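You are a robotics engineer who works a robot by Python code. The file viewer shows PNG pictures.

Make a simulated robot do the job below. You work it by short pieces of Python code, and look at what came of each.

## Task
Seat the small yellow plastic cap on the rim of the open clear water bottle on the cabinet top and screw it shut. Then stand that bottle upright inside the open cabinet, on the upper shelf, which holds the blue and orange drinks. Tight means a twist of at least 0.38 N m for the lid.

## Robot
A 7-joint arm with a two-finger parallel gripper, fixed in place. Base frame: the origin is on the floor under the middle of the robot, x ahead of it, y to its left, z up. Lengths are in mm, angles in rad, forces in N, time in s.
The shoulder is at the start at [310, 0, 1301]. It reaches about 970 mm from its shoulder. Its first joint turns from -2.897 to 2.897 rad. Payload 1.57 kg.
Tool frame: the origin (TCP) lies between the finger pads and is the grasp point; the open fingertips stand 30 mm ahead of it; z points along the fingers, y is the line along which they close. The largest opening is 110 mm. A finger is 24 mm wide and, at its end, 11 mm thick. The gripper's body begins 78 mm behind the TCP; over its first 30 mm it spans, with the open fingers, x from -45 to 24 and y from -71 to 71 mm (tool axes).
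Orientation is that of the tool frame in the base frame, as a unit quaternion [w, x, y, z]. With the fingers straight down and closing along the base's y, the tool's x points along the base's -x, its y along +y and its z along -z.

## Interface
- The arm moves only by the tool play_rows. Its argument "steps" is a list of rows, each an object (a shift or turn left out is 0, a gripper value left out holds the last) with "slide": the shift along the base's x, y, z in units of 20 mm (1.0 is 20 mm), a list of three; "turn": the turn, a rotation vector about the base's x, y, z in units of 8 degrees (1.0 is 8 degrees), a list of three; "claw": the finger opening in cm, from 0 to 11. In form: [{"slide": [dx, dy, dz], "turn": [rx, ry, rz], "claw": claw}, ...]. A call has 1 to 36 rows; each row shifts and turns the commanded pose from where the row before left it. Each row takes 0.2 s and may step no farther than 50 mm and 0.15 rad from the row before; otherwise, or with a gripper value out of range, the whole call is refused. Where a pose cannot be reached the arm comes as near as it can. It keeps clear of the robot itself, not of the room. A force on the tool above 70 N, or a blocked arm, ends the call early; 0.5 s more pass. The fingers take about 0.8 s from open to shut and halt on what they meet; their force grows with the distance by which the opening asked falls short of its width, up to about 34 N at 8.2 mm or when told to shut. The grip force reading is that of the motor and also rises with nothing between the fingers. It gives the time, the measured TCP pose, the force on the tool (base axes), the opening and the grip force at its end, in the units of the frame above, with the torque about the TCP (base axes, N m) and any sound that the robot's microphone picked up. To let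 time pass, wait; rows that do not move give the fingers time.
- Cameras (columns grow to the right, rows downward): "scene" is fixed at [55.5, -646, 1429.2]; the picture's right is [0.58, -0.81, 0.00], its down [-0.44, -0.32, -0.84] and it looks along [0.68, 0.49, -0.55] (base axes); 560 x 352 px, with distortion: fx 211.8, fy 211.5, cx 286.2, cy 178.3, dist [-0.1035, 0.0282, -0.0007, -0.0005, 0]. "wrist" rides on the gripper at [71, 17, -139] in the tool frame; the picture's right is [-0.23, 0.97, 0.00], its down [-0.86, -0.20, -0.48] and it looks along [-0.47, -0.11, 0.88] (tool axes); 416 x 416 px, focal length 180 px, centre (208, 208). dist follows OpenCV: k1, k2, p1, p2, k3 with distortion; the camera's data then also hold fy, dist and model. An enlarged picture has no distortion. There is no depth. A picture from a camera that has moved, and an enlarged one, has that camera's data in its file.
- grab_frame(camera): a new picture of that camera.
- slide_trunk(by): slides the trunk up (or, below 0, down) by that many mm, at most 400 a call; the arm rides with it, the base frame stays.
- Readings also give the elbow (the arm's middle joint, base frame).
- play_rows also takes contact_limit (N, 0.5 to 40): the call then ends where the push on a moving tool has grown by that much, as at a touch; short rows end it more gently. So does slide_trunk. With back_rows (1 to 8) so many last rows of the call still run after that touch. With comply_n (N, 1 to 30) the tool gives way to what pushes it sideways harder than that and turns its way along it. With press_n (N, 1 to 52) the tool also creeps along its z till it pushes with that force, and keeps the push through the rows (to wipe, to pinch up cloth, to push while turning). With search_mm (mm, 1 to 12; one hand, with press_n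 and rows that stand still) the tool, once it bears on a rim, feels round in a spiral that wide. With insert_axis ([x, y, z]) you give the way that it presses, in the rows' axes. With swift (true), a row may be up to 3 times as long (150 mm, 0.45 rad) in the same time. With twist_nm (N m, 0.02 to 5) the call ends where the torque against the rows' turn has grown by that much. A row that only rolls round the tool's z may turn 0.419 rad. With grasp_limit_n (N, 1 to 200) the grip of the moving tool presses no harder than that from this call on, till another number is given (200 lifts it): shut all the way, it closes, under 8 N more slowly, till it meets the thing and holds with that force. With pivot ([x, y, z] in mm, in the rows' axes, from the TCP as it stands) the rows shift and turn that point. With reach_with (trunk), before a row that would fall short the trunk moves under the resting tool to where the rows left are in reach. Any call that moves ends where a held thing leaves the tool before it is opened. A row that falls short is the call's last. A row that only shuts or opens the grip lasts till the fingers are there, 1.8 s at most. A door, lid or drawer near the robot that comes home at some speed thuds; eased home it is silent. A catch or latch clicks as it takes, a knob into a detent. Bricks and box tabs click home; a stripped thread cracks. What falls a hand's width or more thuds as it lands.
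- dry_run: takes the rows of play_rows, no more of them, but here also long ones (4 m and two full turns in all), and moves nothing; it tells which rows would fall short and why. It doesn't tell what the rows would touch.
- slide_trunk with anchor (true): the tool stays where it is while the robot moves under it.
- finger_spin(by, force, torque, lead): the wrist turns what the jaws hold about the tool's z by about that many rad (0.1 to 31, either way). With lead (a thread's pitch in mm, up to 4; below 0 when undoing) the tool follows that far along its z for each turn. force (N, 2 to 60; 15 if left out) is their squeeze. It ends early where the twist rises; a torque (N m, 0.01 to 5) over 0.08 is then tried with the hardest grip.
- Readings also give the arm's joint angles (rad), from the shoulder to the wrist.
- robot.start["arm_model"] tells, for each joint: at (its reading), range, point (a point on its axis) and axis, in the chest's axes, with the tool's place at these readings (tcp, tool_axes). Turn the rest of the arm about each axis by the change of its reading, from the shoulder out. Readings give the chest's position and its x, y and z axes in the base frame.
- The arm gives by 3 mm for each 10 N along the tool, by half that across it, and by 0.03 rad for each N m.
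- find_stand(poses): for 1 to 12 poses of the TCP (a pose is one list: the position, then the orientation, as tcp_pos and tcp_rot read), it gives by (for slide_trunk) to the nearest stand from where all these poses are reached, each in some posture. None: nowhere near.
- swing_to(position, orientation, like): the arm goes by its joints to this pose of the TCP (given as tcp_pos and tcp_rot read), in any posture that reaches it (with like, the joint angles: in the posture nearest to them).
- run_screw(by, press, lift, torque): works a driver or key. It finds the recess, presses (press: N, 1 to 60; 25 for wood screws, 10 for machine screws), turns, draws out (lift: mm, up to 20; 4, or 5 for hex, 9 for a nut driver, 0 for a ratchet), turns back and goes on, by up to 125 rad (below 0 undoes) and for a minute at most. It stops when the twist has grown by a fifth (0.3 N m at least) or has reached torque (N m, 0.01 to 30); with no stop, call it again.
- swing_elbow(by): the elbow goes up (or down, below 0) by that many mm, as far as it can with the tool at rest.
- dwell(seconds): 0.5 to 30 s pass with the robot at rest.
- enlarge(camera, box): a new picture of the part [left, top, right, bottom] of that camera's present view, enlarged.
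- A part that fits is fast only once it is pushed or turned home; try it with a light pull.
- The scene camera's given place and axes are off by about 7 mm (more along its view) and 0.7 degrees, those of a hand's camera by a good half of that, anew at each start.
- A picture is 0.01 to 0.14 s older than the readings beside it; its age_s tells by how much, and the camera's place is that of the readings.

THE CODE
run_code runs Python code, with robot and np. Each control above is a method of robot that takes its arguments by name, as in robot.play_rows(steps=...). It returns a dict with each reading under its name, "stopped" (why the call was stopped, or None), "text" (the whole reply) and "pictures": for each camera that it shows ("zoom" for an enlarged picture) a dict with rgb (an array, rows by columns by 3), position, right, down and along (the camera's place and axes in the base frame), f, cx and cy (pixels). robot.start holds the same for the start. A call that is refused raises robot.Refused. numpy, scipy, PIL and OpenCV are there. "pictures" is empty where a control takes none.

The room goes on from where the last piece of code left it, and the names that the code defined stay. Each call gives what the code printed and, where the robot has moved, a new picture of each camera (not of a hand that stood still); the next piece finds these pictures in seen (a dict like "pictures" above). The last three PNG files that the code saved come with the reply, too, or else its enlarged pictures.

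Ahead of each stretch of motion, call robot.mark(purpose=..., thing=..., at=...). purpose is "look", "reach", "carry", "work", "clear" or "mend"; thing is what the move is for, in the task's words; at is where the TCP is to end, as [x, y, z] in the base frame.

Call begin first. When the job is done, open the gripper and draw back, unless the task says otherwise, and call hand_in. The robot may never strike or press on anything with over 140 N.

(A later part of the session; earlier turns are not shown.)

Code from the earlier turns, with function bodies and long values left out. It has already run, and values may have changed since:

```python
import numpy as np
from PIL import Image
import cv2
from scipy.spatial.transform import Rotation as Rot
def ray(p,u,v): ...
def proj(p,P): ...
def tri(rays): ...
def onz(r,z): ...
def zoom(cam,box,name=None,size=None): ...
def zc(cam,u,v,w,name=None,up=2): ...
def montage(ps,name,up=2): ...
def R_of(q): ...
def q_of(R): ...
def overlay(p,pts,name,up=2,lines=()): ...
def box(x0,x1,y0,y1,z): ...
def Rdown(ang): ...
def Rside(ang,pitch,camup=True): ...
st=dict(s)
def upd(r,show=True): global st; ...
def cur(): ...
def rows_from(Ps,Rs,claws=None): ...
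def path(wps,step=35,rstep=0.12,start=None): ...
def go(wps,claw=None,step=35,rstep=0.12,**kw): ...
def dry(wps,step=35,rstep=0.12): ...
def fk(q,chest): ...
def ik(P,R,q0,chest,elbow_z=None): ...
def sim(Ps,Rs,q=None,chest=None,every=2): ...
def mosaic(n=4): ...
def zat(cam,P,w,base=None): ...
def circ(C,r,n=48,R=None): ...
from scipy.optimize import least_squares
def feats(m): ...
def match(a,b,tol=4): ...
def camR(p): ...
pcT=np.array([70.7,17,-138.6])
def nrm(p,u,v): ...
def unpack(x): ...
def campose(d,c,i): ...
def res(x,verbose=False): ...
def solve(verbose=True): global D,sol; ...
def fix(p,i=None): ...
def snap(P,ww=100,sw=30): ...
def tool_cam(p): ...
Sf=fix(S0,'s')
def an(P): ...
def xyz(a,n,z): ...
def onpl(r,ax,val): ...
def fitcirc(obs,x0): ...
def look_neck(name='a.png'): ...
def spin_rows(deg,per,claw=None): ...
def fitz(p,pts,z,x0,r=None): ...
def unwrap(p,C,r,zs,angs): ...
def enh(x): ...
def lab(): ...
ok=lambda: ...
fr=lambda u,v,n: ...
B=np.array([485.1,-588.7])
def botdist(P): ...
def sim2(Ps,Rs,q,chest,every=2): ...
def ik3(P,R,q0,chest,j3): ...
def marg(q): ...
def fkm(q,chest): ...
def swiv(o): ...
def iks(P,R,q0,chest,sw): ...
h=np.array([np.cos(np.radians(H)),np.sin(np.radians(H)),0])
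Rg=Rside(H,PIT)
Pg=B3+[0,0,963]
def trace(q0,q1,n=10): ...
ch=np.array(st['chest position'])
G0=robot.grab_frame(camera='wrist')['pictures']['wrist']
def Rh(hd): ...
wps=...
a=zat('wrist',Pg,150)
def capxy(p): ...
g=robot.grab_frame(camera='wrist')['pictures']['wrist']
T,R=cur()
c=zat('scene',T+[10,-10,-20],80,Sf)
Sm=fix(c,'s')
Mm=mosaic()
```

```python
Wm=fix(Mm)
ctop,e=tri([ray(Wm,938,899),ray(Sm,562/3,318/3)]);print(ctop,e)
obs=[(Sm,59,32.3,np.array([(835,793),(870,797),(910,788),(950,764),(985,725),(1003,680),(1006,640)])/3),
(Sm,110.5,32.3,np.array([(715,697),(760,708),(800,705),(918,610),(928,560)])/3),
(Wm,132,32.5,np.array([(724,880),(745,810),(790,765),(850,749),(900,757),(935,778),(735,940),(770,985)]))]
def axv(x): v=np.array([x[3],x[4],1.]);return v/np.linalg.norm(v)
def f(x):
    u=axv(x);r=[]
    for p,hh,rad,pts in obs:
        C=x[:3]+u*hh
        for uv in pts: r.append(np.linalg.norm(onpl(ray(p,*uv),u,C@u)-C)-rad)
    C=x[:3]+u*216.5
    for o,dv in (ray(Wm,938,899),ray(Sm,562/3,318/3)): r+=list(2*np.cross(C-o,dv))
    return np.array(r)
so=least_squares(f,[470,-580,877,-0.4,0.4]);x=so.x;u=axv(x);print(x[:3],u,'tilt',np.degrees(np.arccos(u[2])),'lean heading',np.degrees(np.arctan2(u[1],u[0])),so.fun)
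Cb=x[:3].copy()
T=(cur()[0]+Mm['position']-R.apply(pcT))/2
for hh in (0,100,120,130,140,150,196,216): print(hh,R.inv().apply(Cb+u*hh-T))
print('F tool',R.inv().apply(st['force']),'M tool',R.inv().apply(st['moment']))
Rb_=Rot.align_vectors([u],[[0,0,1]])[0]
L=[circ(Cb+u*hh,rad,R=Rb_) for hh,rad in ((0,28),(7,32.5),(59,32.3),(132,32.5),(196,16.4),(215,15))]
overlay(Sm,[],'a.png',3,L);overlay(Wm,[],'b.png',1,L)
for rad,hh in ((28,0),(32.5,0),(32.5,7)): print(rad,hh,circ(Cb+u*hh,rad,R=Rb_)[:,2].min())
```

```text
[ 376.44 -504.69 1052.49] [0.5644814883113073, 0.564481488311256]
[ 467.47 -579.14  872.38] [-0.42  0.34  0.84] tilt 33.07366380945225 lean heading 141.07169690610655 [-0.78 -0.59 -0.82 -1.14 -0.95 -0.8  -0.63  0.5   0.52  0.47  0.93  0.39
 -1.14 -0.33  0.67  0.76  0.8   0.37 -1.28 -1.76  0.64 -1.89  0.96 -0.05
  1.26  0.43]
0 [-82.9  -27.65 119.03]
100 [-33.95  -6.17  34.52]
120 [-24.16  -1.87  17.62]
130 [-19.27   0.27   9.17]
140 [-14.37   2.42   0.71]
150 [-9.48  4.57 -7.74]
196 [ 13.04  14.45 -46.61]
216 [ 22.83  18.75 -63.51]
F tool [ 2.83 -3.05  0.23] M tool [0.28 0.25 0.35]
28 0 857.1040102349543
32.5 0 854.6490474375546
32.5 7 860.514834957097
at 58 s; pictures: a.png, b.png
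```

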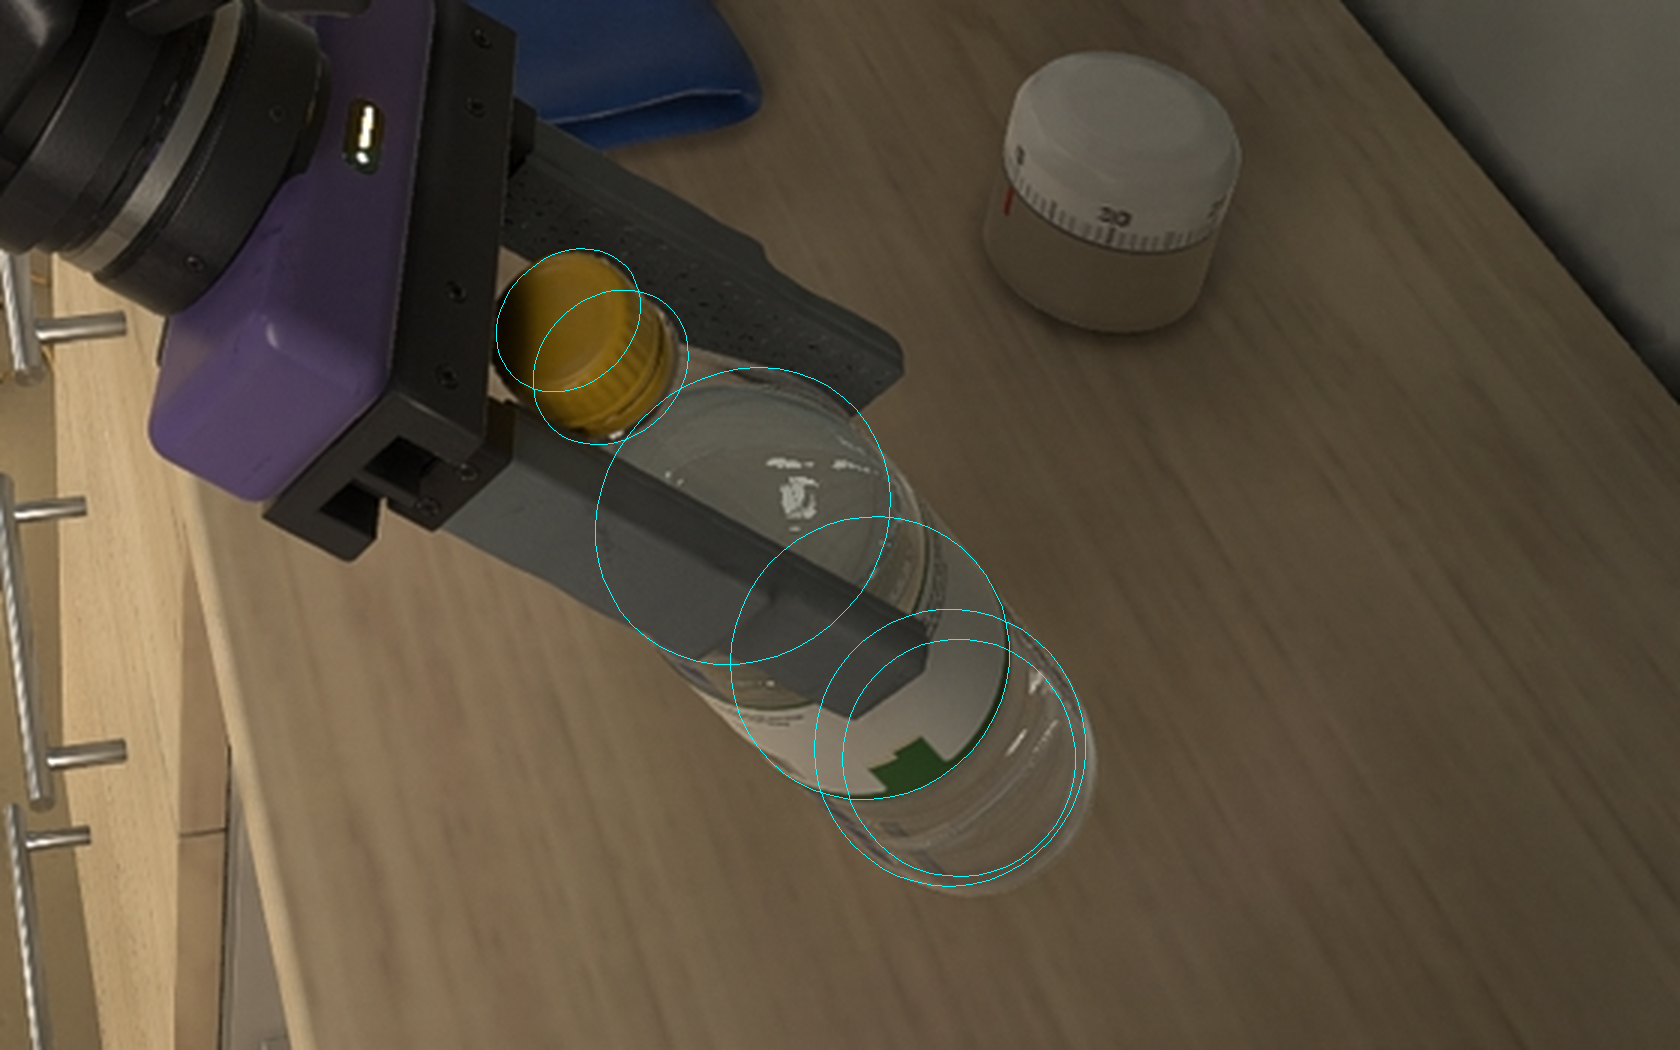

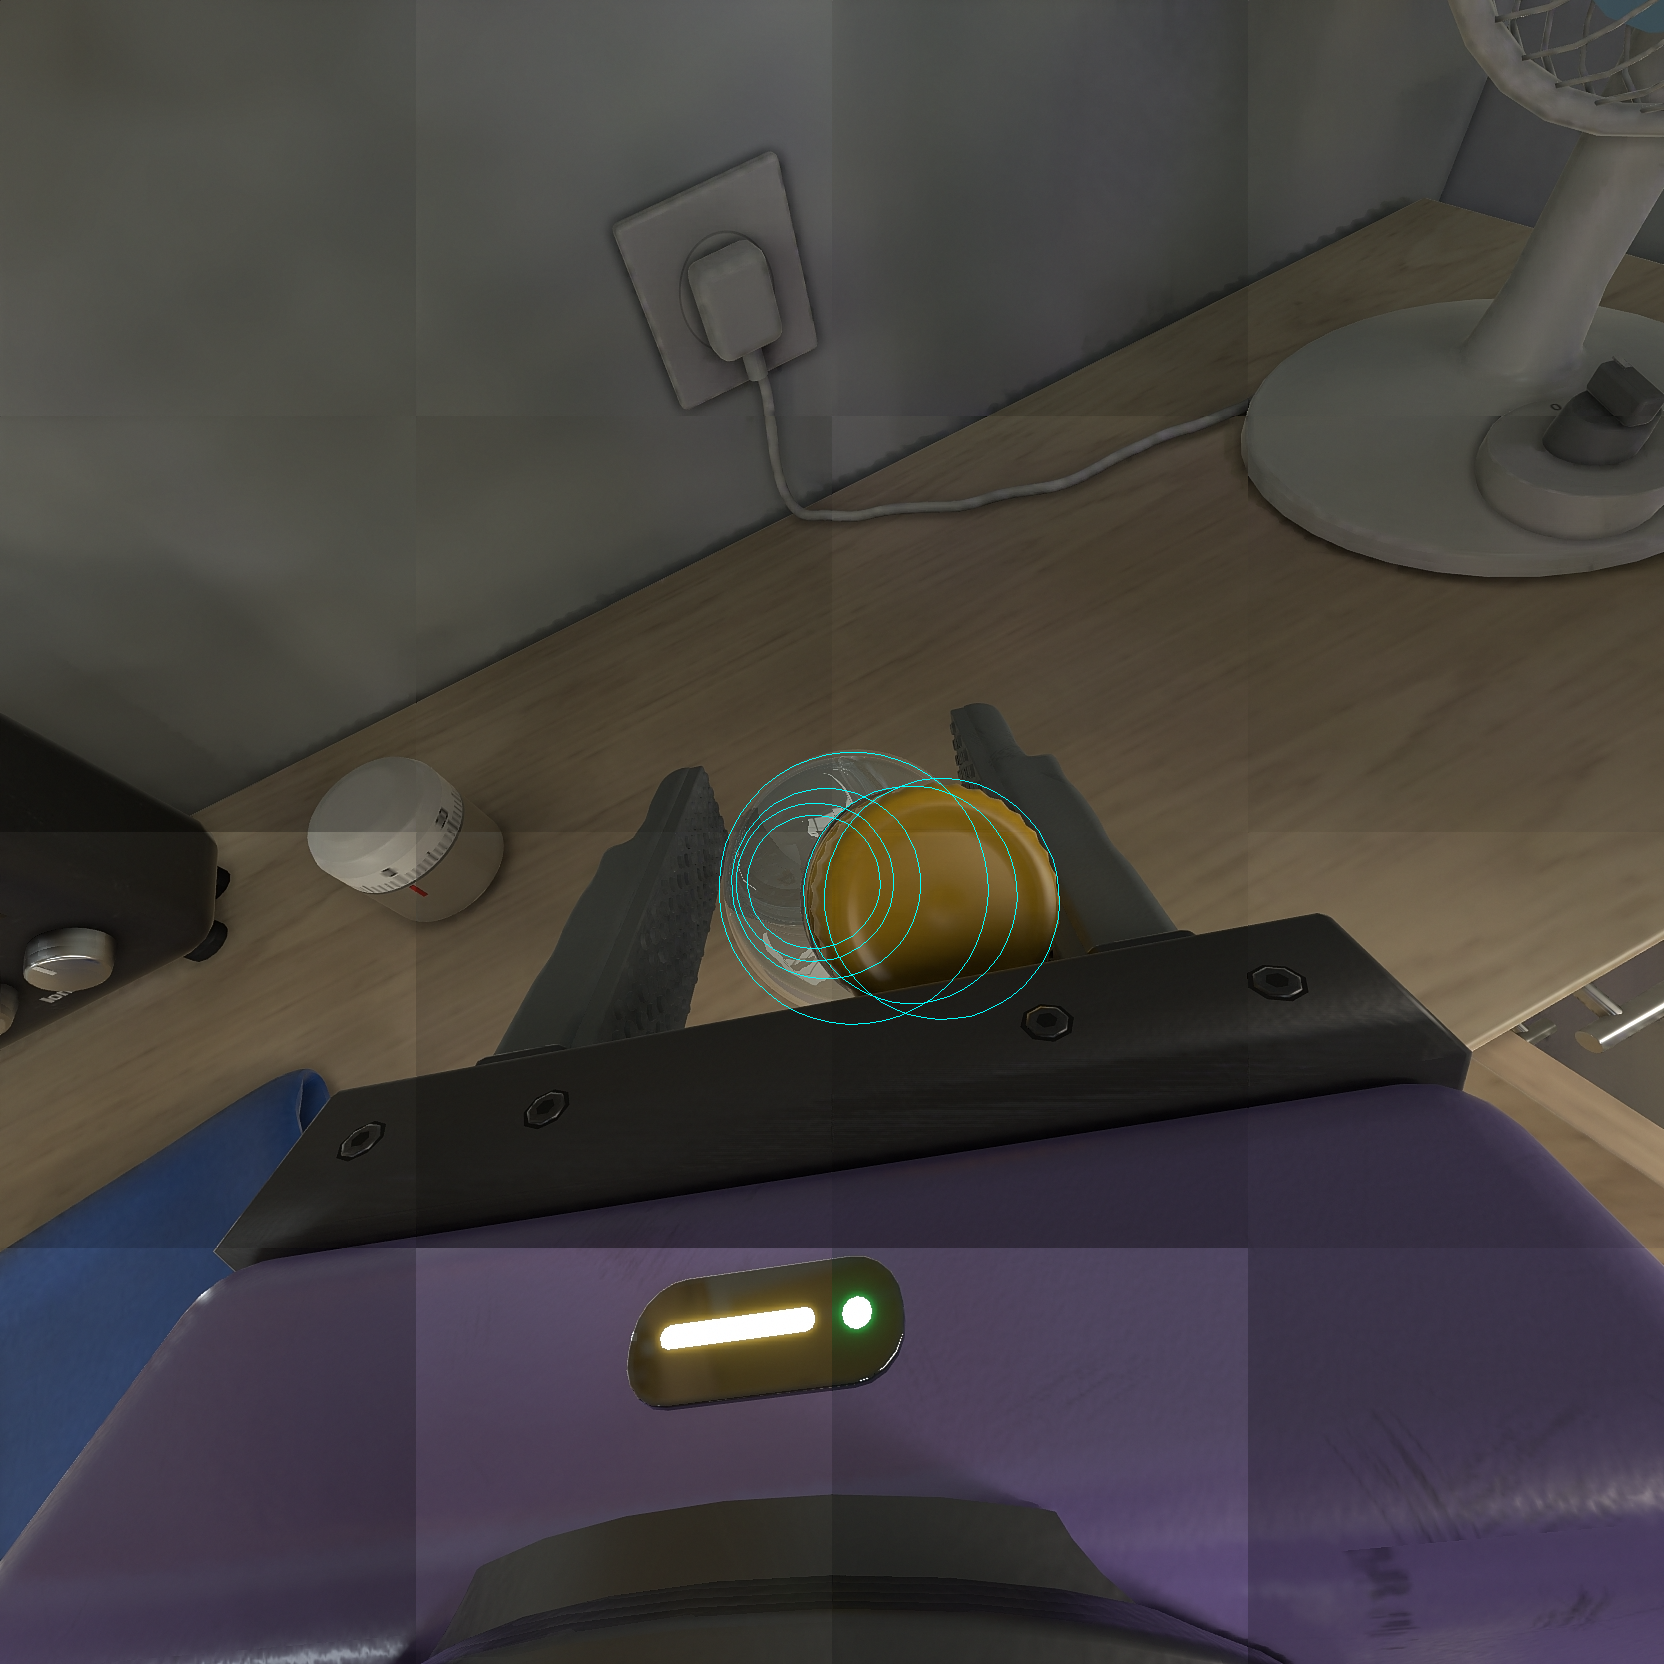

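```python
lean=np.array([u[0],u[1],0]);lean/=np.linalg.norm(lean);tilt=np.arccos(u[2])
dn=lean*np.cos(tilt)-np.array([0,0,1])*np.sin(tilt);piv=Cb+26*dn;print(piv)
axr=np.cross(u,[0,0,1]);axr/=np.linalg.norm(axr)
Tm,Rm_=T.copy(),R
def arc(degs):
    return [piv+Rot.from_rotvec(axr*np.radians(d)).apply(Tm-piv) for d in degs],[Rot.from_rotvec(axr*np.radians(d))*Rm_ for d in degs]
Ps,Rs=arc(np.linspace(0,33,12));print(robot.dry_run(steps=rows_from(Ps,Rs))['text']);sim2(Ps,Rs,np.array(st['joint angles']),ch,4)
robot.mark(purpose='mend',thing='clear water bottle',at=[float(x) for x in Ps[-1]])
Ps,Rs=arc([0,1,3,5.5,8,10.5,13,15.5,18,20.5,23,25,26])
r=upd(robot.play_rows(steps=rows_from(Ps,Rs)))
def show_bottle(Cb,u,name='a.png'):
    Rb_=Rot.align_vectors([u],[[0,0,1]])[0]
    L=[circ(Cb+u*hh,rad,R=Rb_) for hh,rad in ((5,32),(59,31.7),(132,32.3),(196,16.4),(215,15))]
    c=fix(zat('scene',Cb+u*115,76,Sf),'s');m=fix(mosaic(2))
    overlay(c,[],'a.png',3,L);overlay(m,[],'b.png',2,L);return c,m
Rr=Rot.from_rotvec(axr*np.radians(26))
Sm2,Wm2=show_bottle(piv+Rr.apply(Cb-piv),Rr.apply(u))
```

```text
[ 450.53 -565.45  858.19]
every row is in reach
0 [ -87.  671. 1003.] [ 0.37  1.01  1.82  2.22  0.07 -1.59  1.75] 0.0 elbow [ 314.  526. 1091.] wrist [ -21.  470. 1122.]
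4 [ -84.  702. 1009.] [ 0.36  1.05  1.64  2.15 -0.26 -1.52  1.82] 0.0 elbow [ 321.  534. 1108.] wrist [ -14.  530. 1166.]
8 [ -80.  733. 1010.] [ 0.37  1.08  1.49  2.   -0.57 -1.45  1.92] 0.0 elbow [ 321.  544. 1124.] wrist [  -7.  597. 1197.]
11 [ -78.  757. 1005.] [ 0.4   1.11  1.41  1.85 -0.78 -1.41  2.01] 0.0 elbow [ 315.  551. 1136.] wrist [  -1.  651. 1211.]
clock: 61.2
tcp_pos: [463.8, -578.6, 1008.9]
tcp_rot: [0.232, 0.826, -0.464, 0.219]
force: [3.3, -0.2, 1.6]
moment: [-0.01, -0.29, -0.01]
width: 61.0
grasp_force: 16.5
joint angles: [0.375, 1.077, 1.459, 1.974, -0.63, -1.443, 1.946]
elbow: [612.3, -160.9, 1126.5]
joints allow a turn about the tool's z of: [2.094, -5.934]
trunk travel left (down, up): [-477.0, 133.0]
chest position: [310.6, -1.0, 1302.4]
chest axes: [[1.0, 0.0, -0.0005], [0.0, 1.0, 0.0005], [0.0005, -0.0005, 1.0]]
at 61 s; pictures: scene, wrist, a.png, b.png
```

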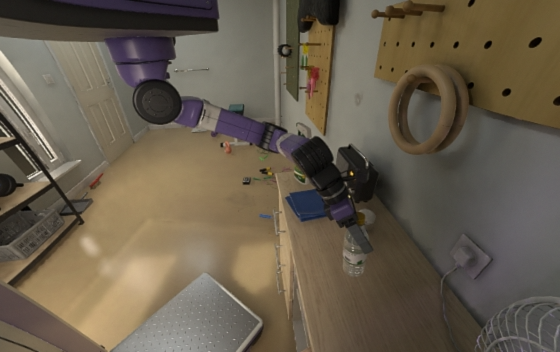

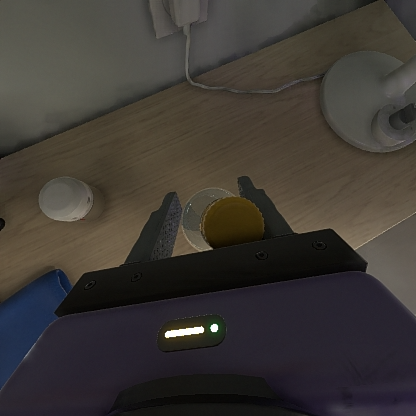

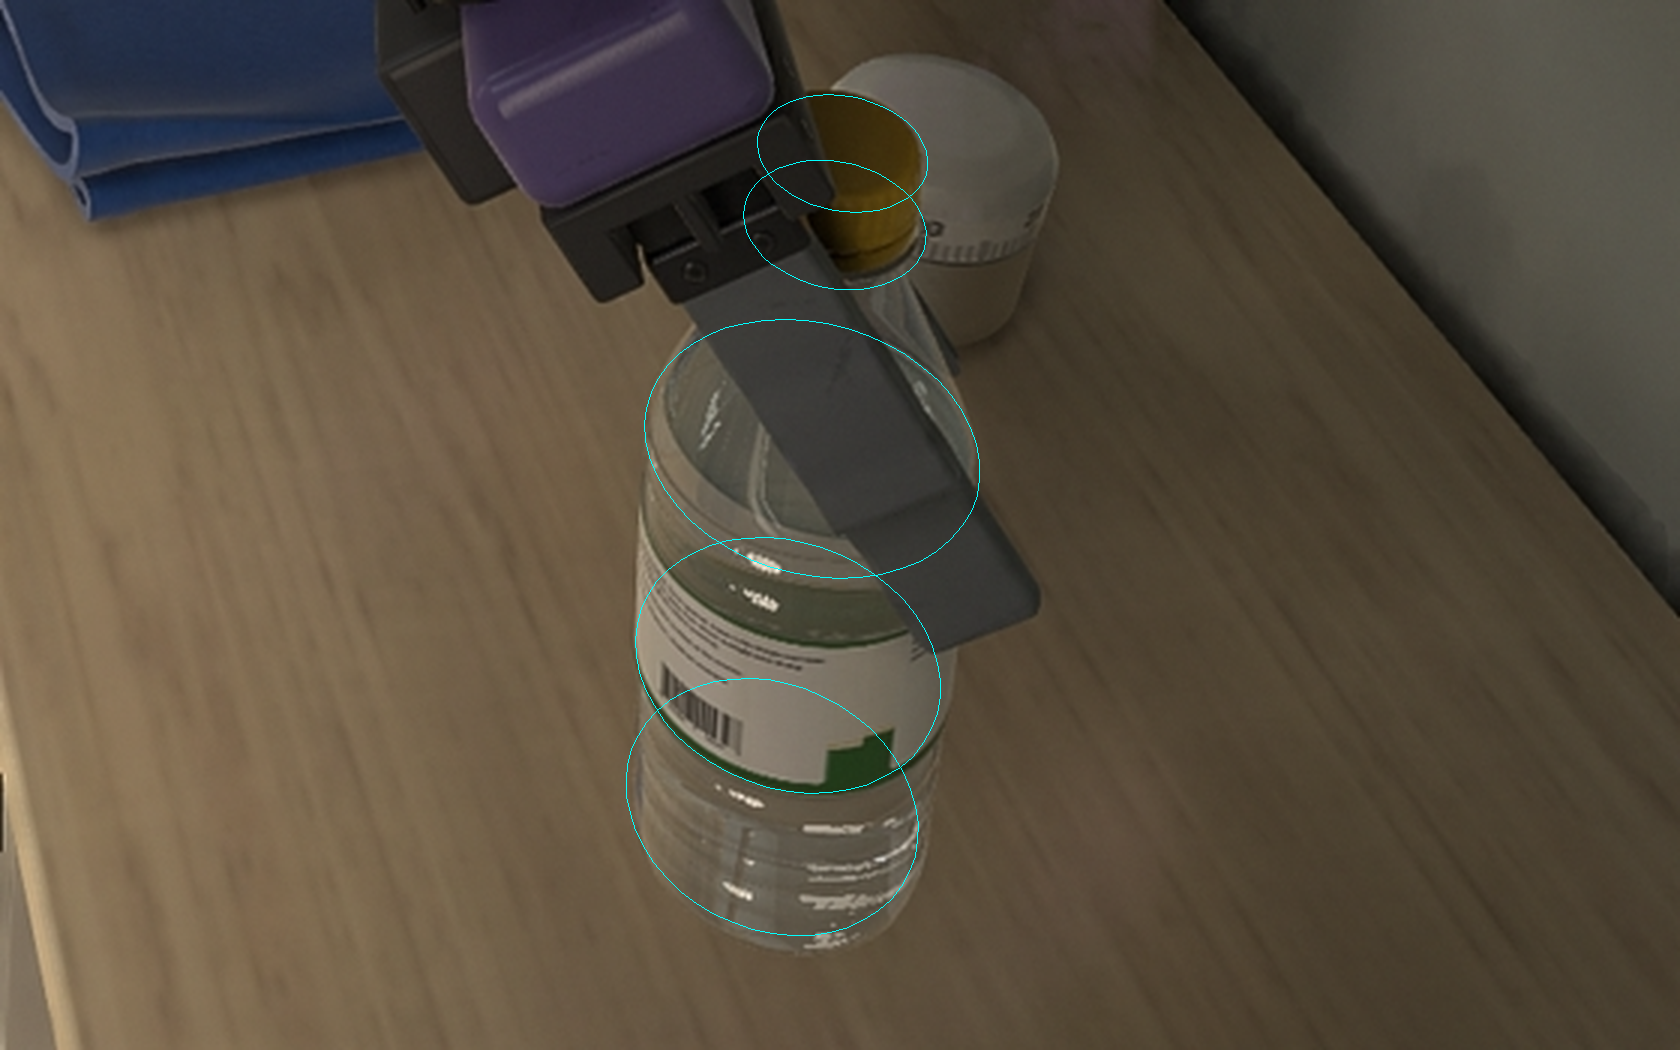

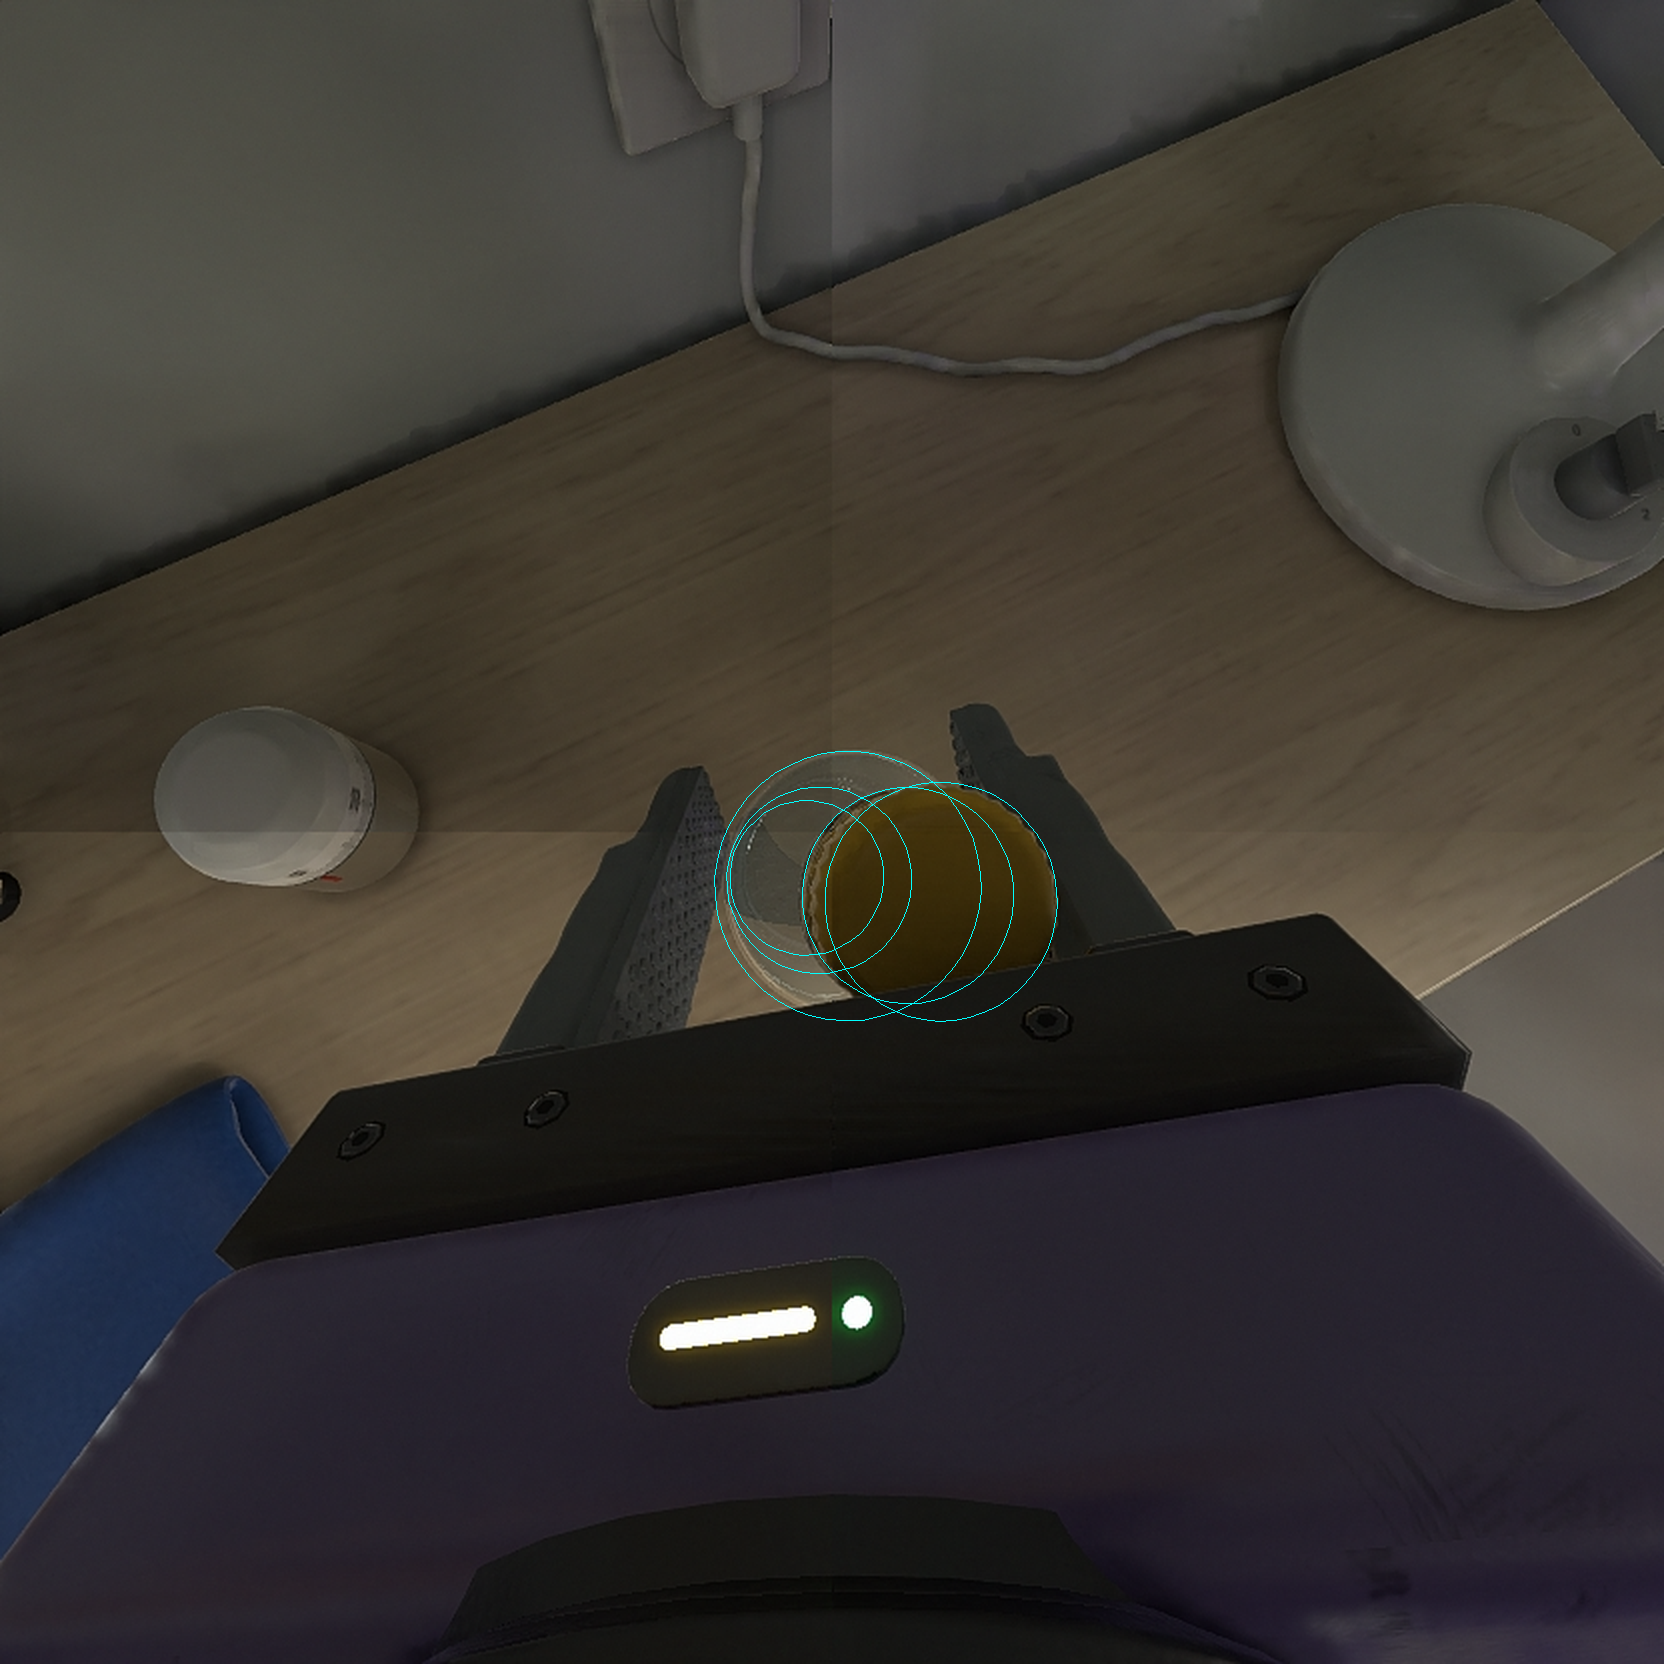

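```python
Ps,Rs=arc([26,27,29,31,33,34])
r=upd(robot.play_rows(steps=rows_from(Ps,Rs)+[{},{'claw':6.6},{'claw':7.4},{'claw':9.5}]))
Rr=Rot.from_rotvec(axr*np.radians(33))
Cn=piv+Rr.apply(Cb-piv);print(Cn);Cn[2]=859
Sm3,Wm3=show_bottle(Cn,np.array([0,0,1.]))
```

```text
clock: 63.7
tcp_pos: [479.8, -591.0, 1004.0]
tcp_rot: [0.222, 0.847, -0.458, 0.155]
force: [0.6, -0.4, 0.8]
mean force: [0.15, -0.05, 1.6]
moment: [0.0, -0.01, 0.02]
width: 95.3
grasp_force: 0.1
joint angles: [0.4, 1.094, 1.389, 1.836, -0.805, -1.415, 2.023]
elbow: [610.6, -169.1, 1133.3]
joints allow a turn about the tool's z of: [1.745, -6.283]
trunk travel left (down, up): [-477.0, 133.0]
chest position: [310.6, -1.1, 1302.4]
chest axes: [[1.0, 0.0, -0.0005], [0.0, 1.0, 0.0006], [0.0005, -0.0006, 1.0]]
[ 470.75 -581.78  858.22]
at 64 s; pictures: scene, wrist, a.png, b.png
```

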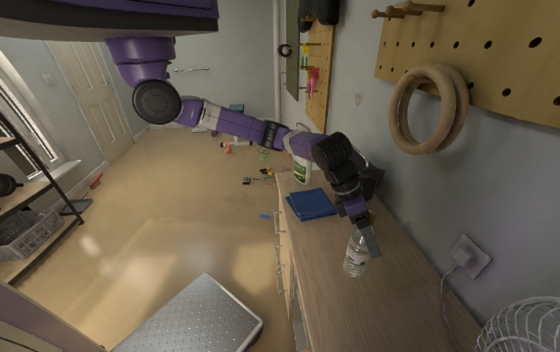

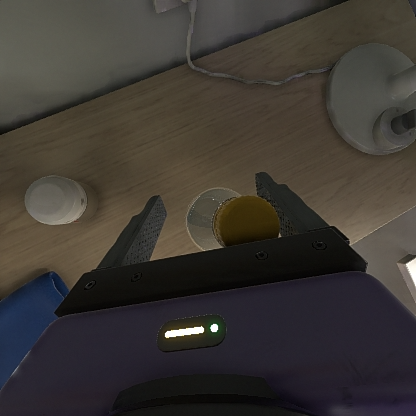

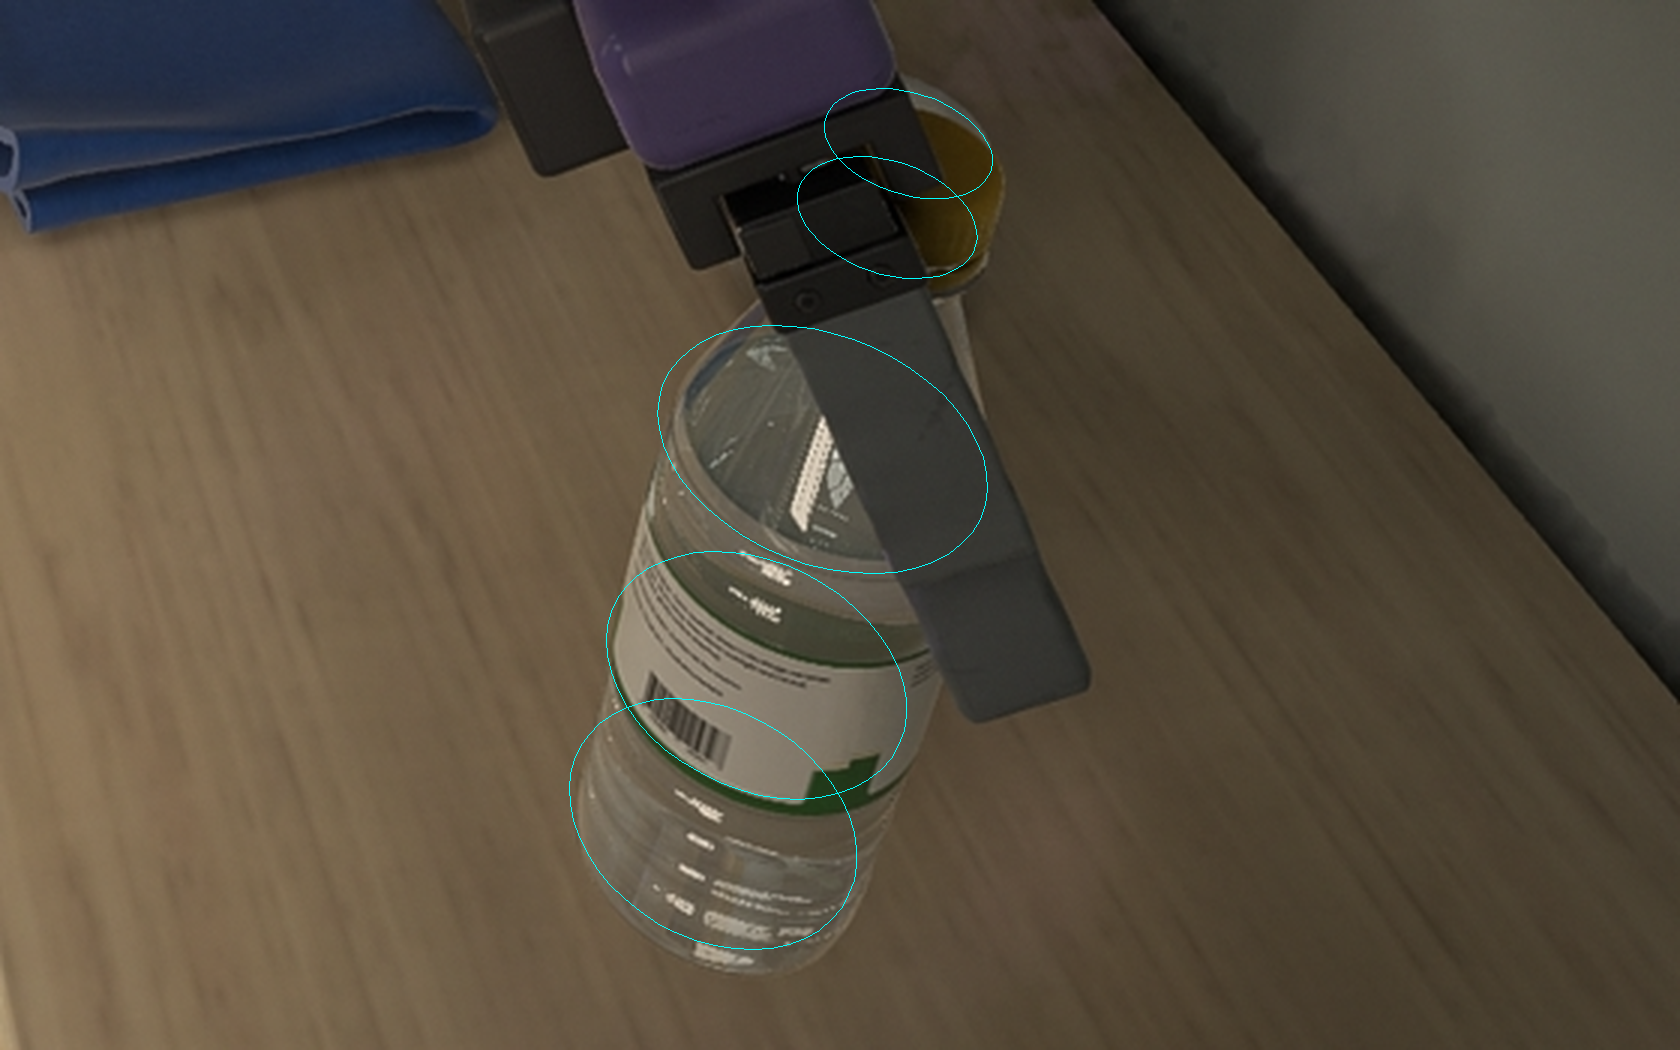

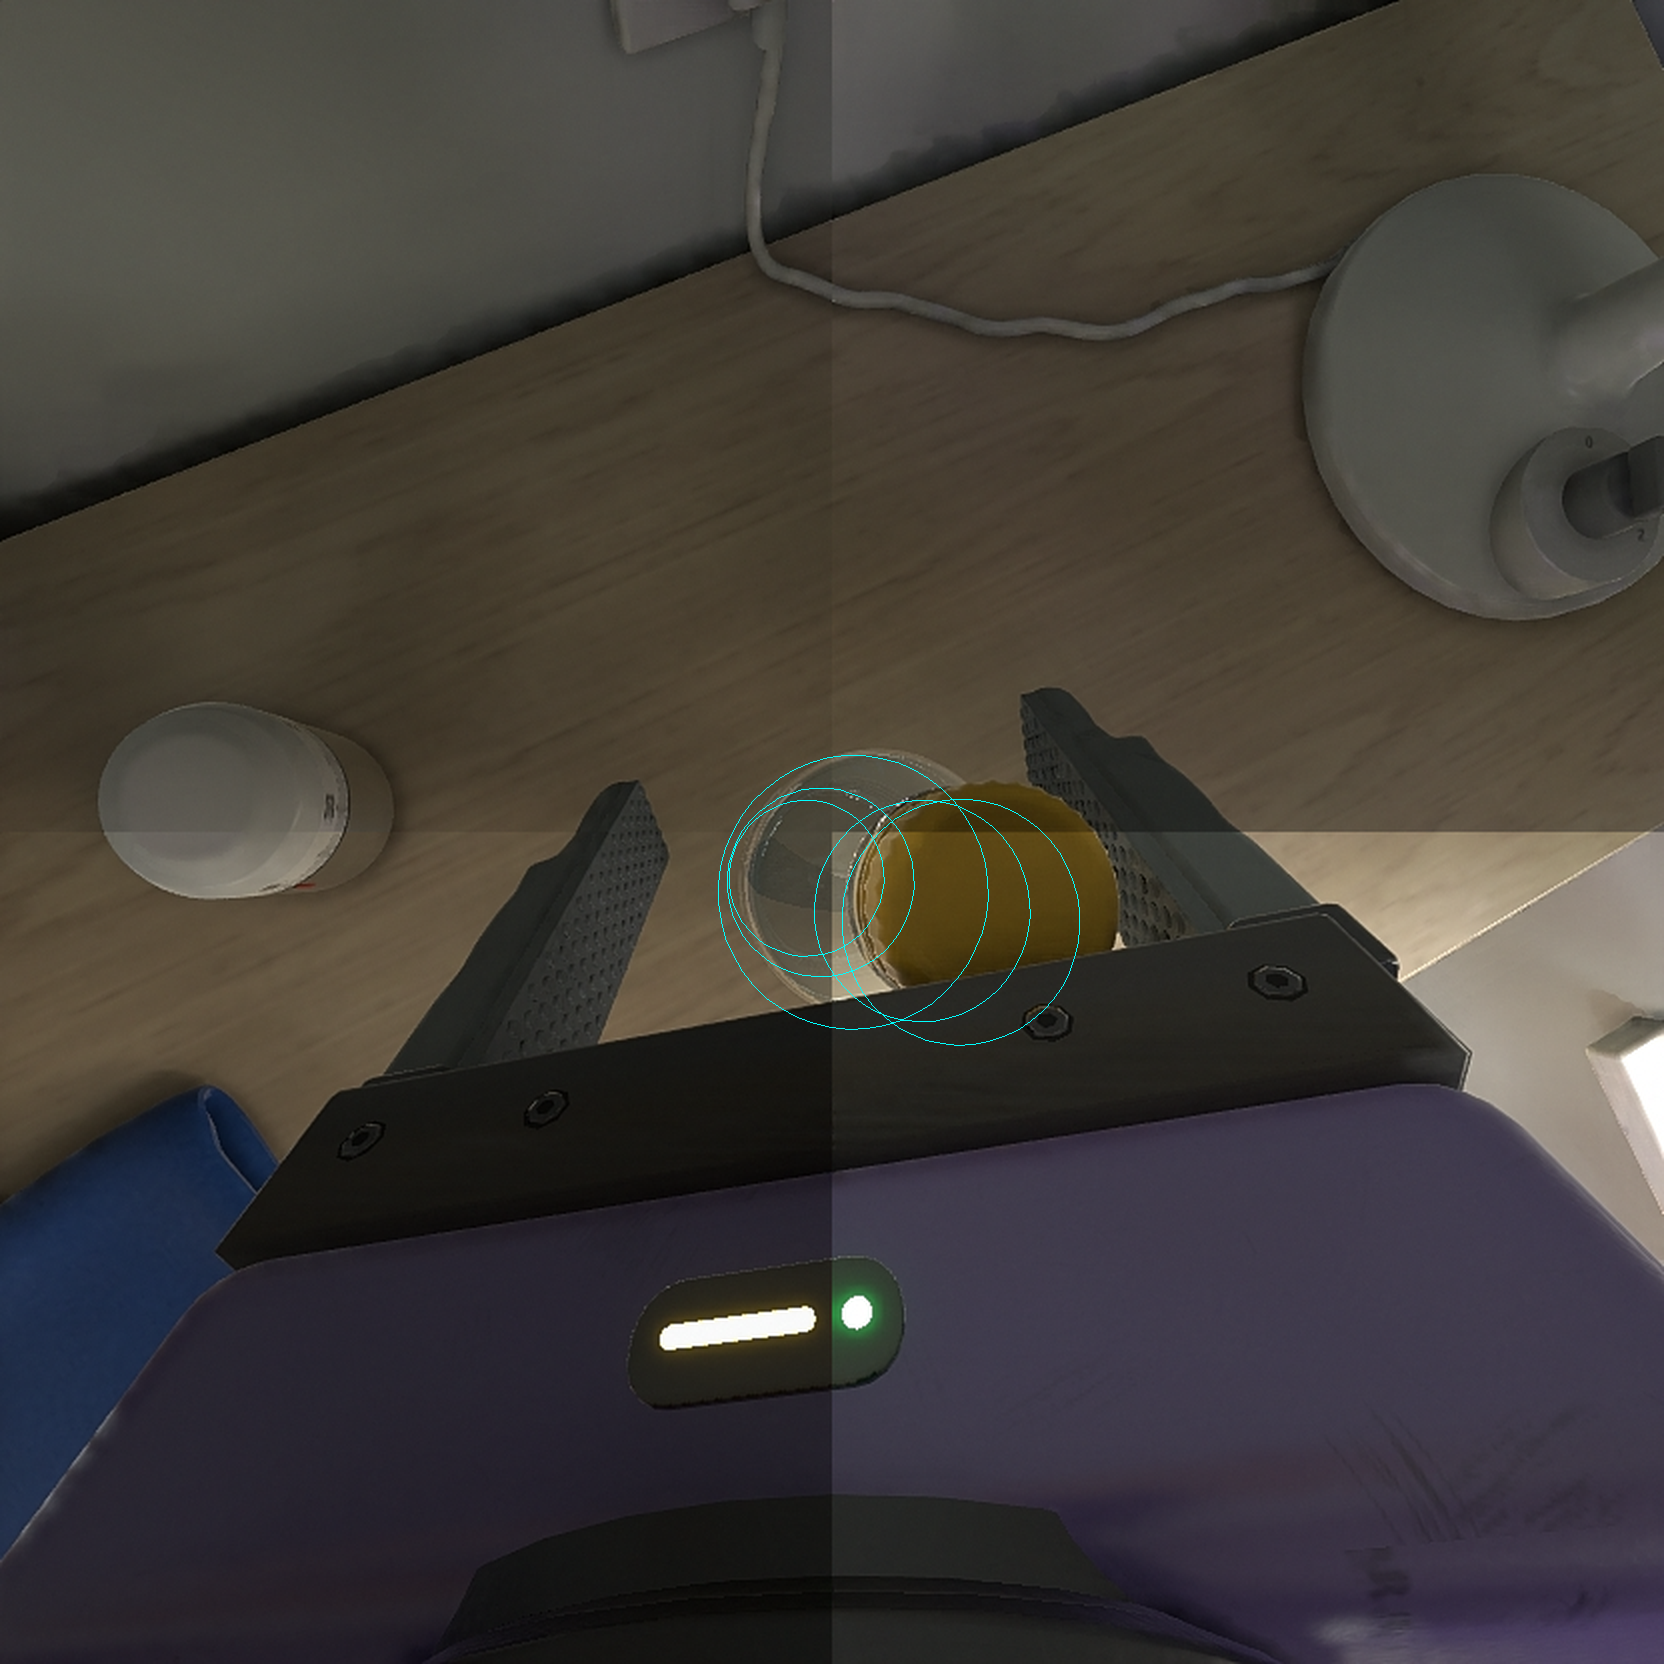

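```python
c1=onz(ray(Wm3,997/2,903/2),1073.5);print(c1)
print(fitz(Sm3,np.array([(640,728),(680,768),(740,800),(800,815),(860,808),(900,780)])/3,918,[470,-585,32]))
B=c1[:2].copy();B3=np.r_[B,0];Pg=B3+[0,0,958]
body=np.array([[x,y,z] for x in np.linspace(-45,24,15) for y in np.arange(-60,61,10) for z in (-78,-108)]+[[95,16,-145],[60,16,-135]]+[[x,y,z] for x in (-12,0,12) for y in (-47.5,47.5) for z in np.arange(-70,31,10)])
T,R=cur()
from scipy.spatial.transform import Slerp
sl=Slerp([0,1],Rot.concatenate([R,Rg]))
wps=[(B3-h*6+[0,0,1013],sl(0.25)),(B3-h*14+[0,0,992],sl(0.75)),(Pg,Rg)]
Ps,Rs=path(wps,step=18,rstep=0.09)
print([round(botdist(P+Rr.apply(body))) for P,Rr in zip(Ps,Rs)]);dry(wps,18,0.09);sim2(Ps,Rs,np.array(st['joint angles']),ch,3)
```

```text
[ 467.18 -585.23 1073.5 ]
(array([ 469.63, -584.7 ,   32.68]), array([ 0.1 , -0.  , -0.32,  0.15,  0.25, -0.18]))
[5, 10, 9, 8, 10, 12, 14, 14, 15]
8 rows
every row is in reach
0 [ -79.  757. 1004.] [ 0.4   1.1   1.39  1.84 -0.81 -1.42  2.02] 0.0 elbow [ 314.  550. 1133.] wrist [   0.  658. 1211.]
3 [ -82.  732. 1013.] [ 0.37  1.07  1.5   2.03 -0.51 -1.46  1.89] 0.0 elbow [ 320.  543. 1121.] wrist [ -10.  588. 1195.]
6 [-80. 733. 984.] [ 0.34  1.01  1.7   2.05 -0.11 -1.42  1.82] 0.0 elbow [ 323.  525. 1094.] wrist [ -15.  547. 1125.]
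8 [-83. 744. 958.] [ 0.35  0.97  1.78  1.98  0.07 -1.36  1.77] 0.0 elbow [ 318.  516. 1080.] wrist [ -22.  543. 1080.]
at 64 s; pictures: scene, wrist
```

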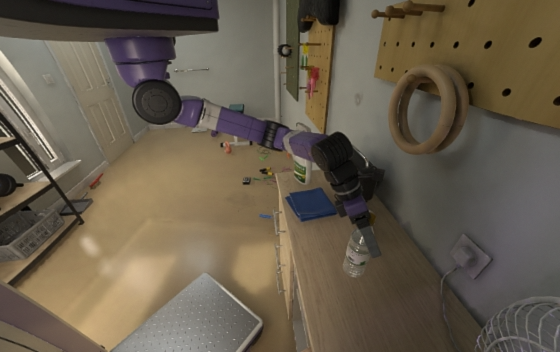

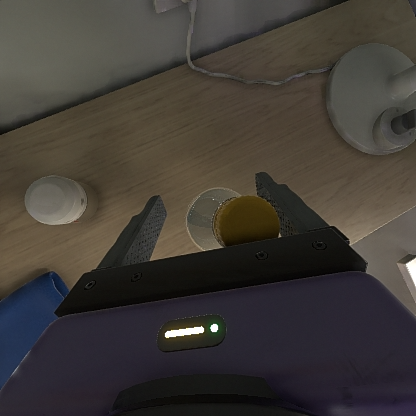

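```python
B=np.array([467.6,-585.1]);B3=np.r_[B,0];Pg=B3+[0,0,958]
wps=[(B3-h*7+[0,0,1017],sl(0.25)),(B3-h*15+[0,0,994],sl(0.75)),(Pg,Rg)]
robot.mark(purpose='mend',thing='clear water bottle',at=[float(x) for x in Pg])
r=go(wps,step=18,rstep=0.09)
g=robot.grab_frame(camera='wrist')['pictures']['wrist'];print(capxy(G0),capxy(g))
if abs(capxy(g)[0]-capxy(G0)[0])<12:
    r=upd(robot.play_rows(steps=[{'claw':7.2},{'claw':0},{},{}],grasp_limit_n=200))
G1=robot.grab_frame(camera='wrist')['pictures']['wrist'];print(capxy(G1))
_=show_bottle(B3+[0,0,859],np.array([0,0,1.]))
```

```text
clock: 66.3
tcp_pos: [467.0, -587.6, 956.7]
tcp_rot: [0.256, 0.742, -0.449, 0.426]
force: [0.4, -0.6, 0.2]
moment: [0.04, 0.01, 0.0]
width: 95.3
grasp_force: 0.1
joint angles: [0.353, 0.979, 1.778, 1.97, 0.063, -1.353, 1.775]
elbow: [587.1, -141.3, 1080.5]
joints allow a turn about the tool's z of: [2.269, -5.76]
trunk travel left (down, up): [-477.0, 133.0]
chest position: [310.5, -1.0, 1302.4]
chest axes: [[1.0, 0.0, -0.0005], [0.0, 1.0, 0.0006], [0.0005, -0.0006, 1.0]]
[158.24  81.71] [153.34  72.65]
clock: 68.3
tcp_pos: [466.7, -587.5, 956.5]
tcp_rot: [0.257, 0.743, -0.449, 0.425]
force: [0.7, 0.2, -0.6]
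mean force: [-0.16, 0.19, 0.04]
moment: [-0.02, 0.01, 0.01]
width: 59.1
grasp_force: 33.8
joint angles: [0.351, 0.979, 1.778, 1.972, 0.059, -1.353, 1.775]
elbow: [589.1, -141.3, 1084.0]
joints allow a turn about the tool's z of: [2.269, -5.76]
trunk travel left (down, up): [-477.0, 133.0]
chest position: [310.6, -1.1, 1302.4]
chest axes: [[1.0, 0.0, -0.0005], [0.0, 1.0, 0.0006], [0.0005, -0.0006, 1.0]]
[151.86  71.54]
at 68 s; pictures: scene, wrist, a.png, b.png
```

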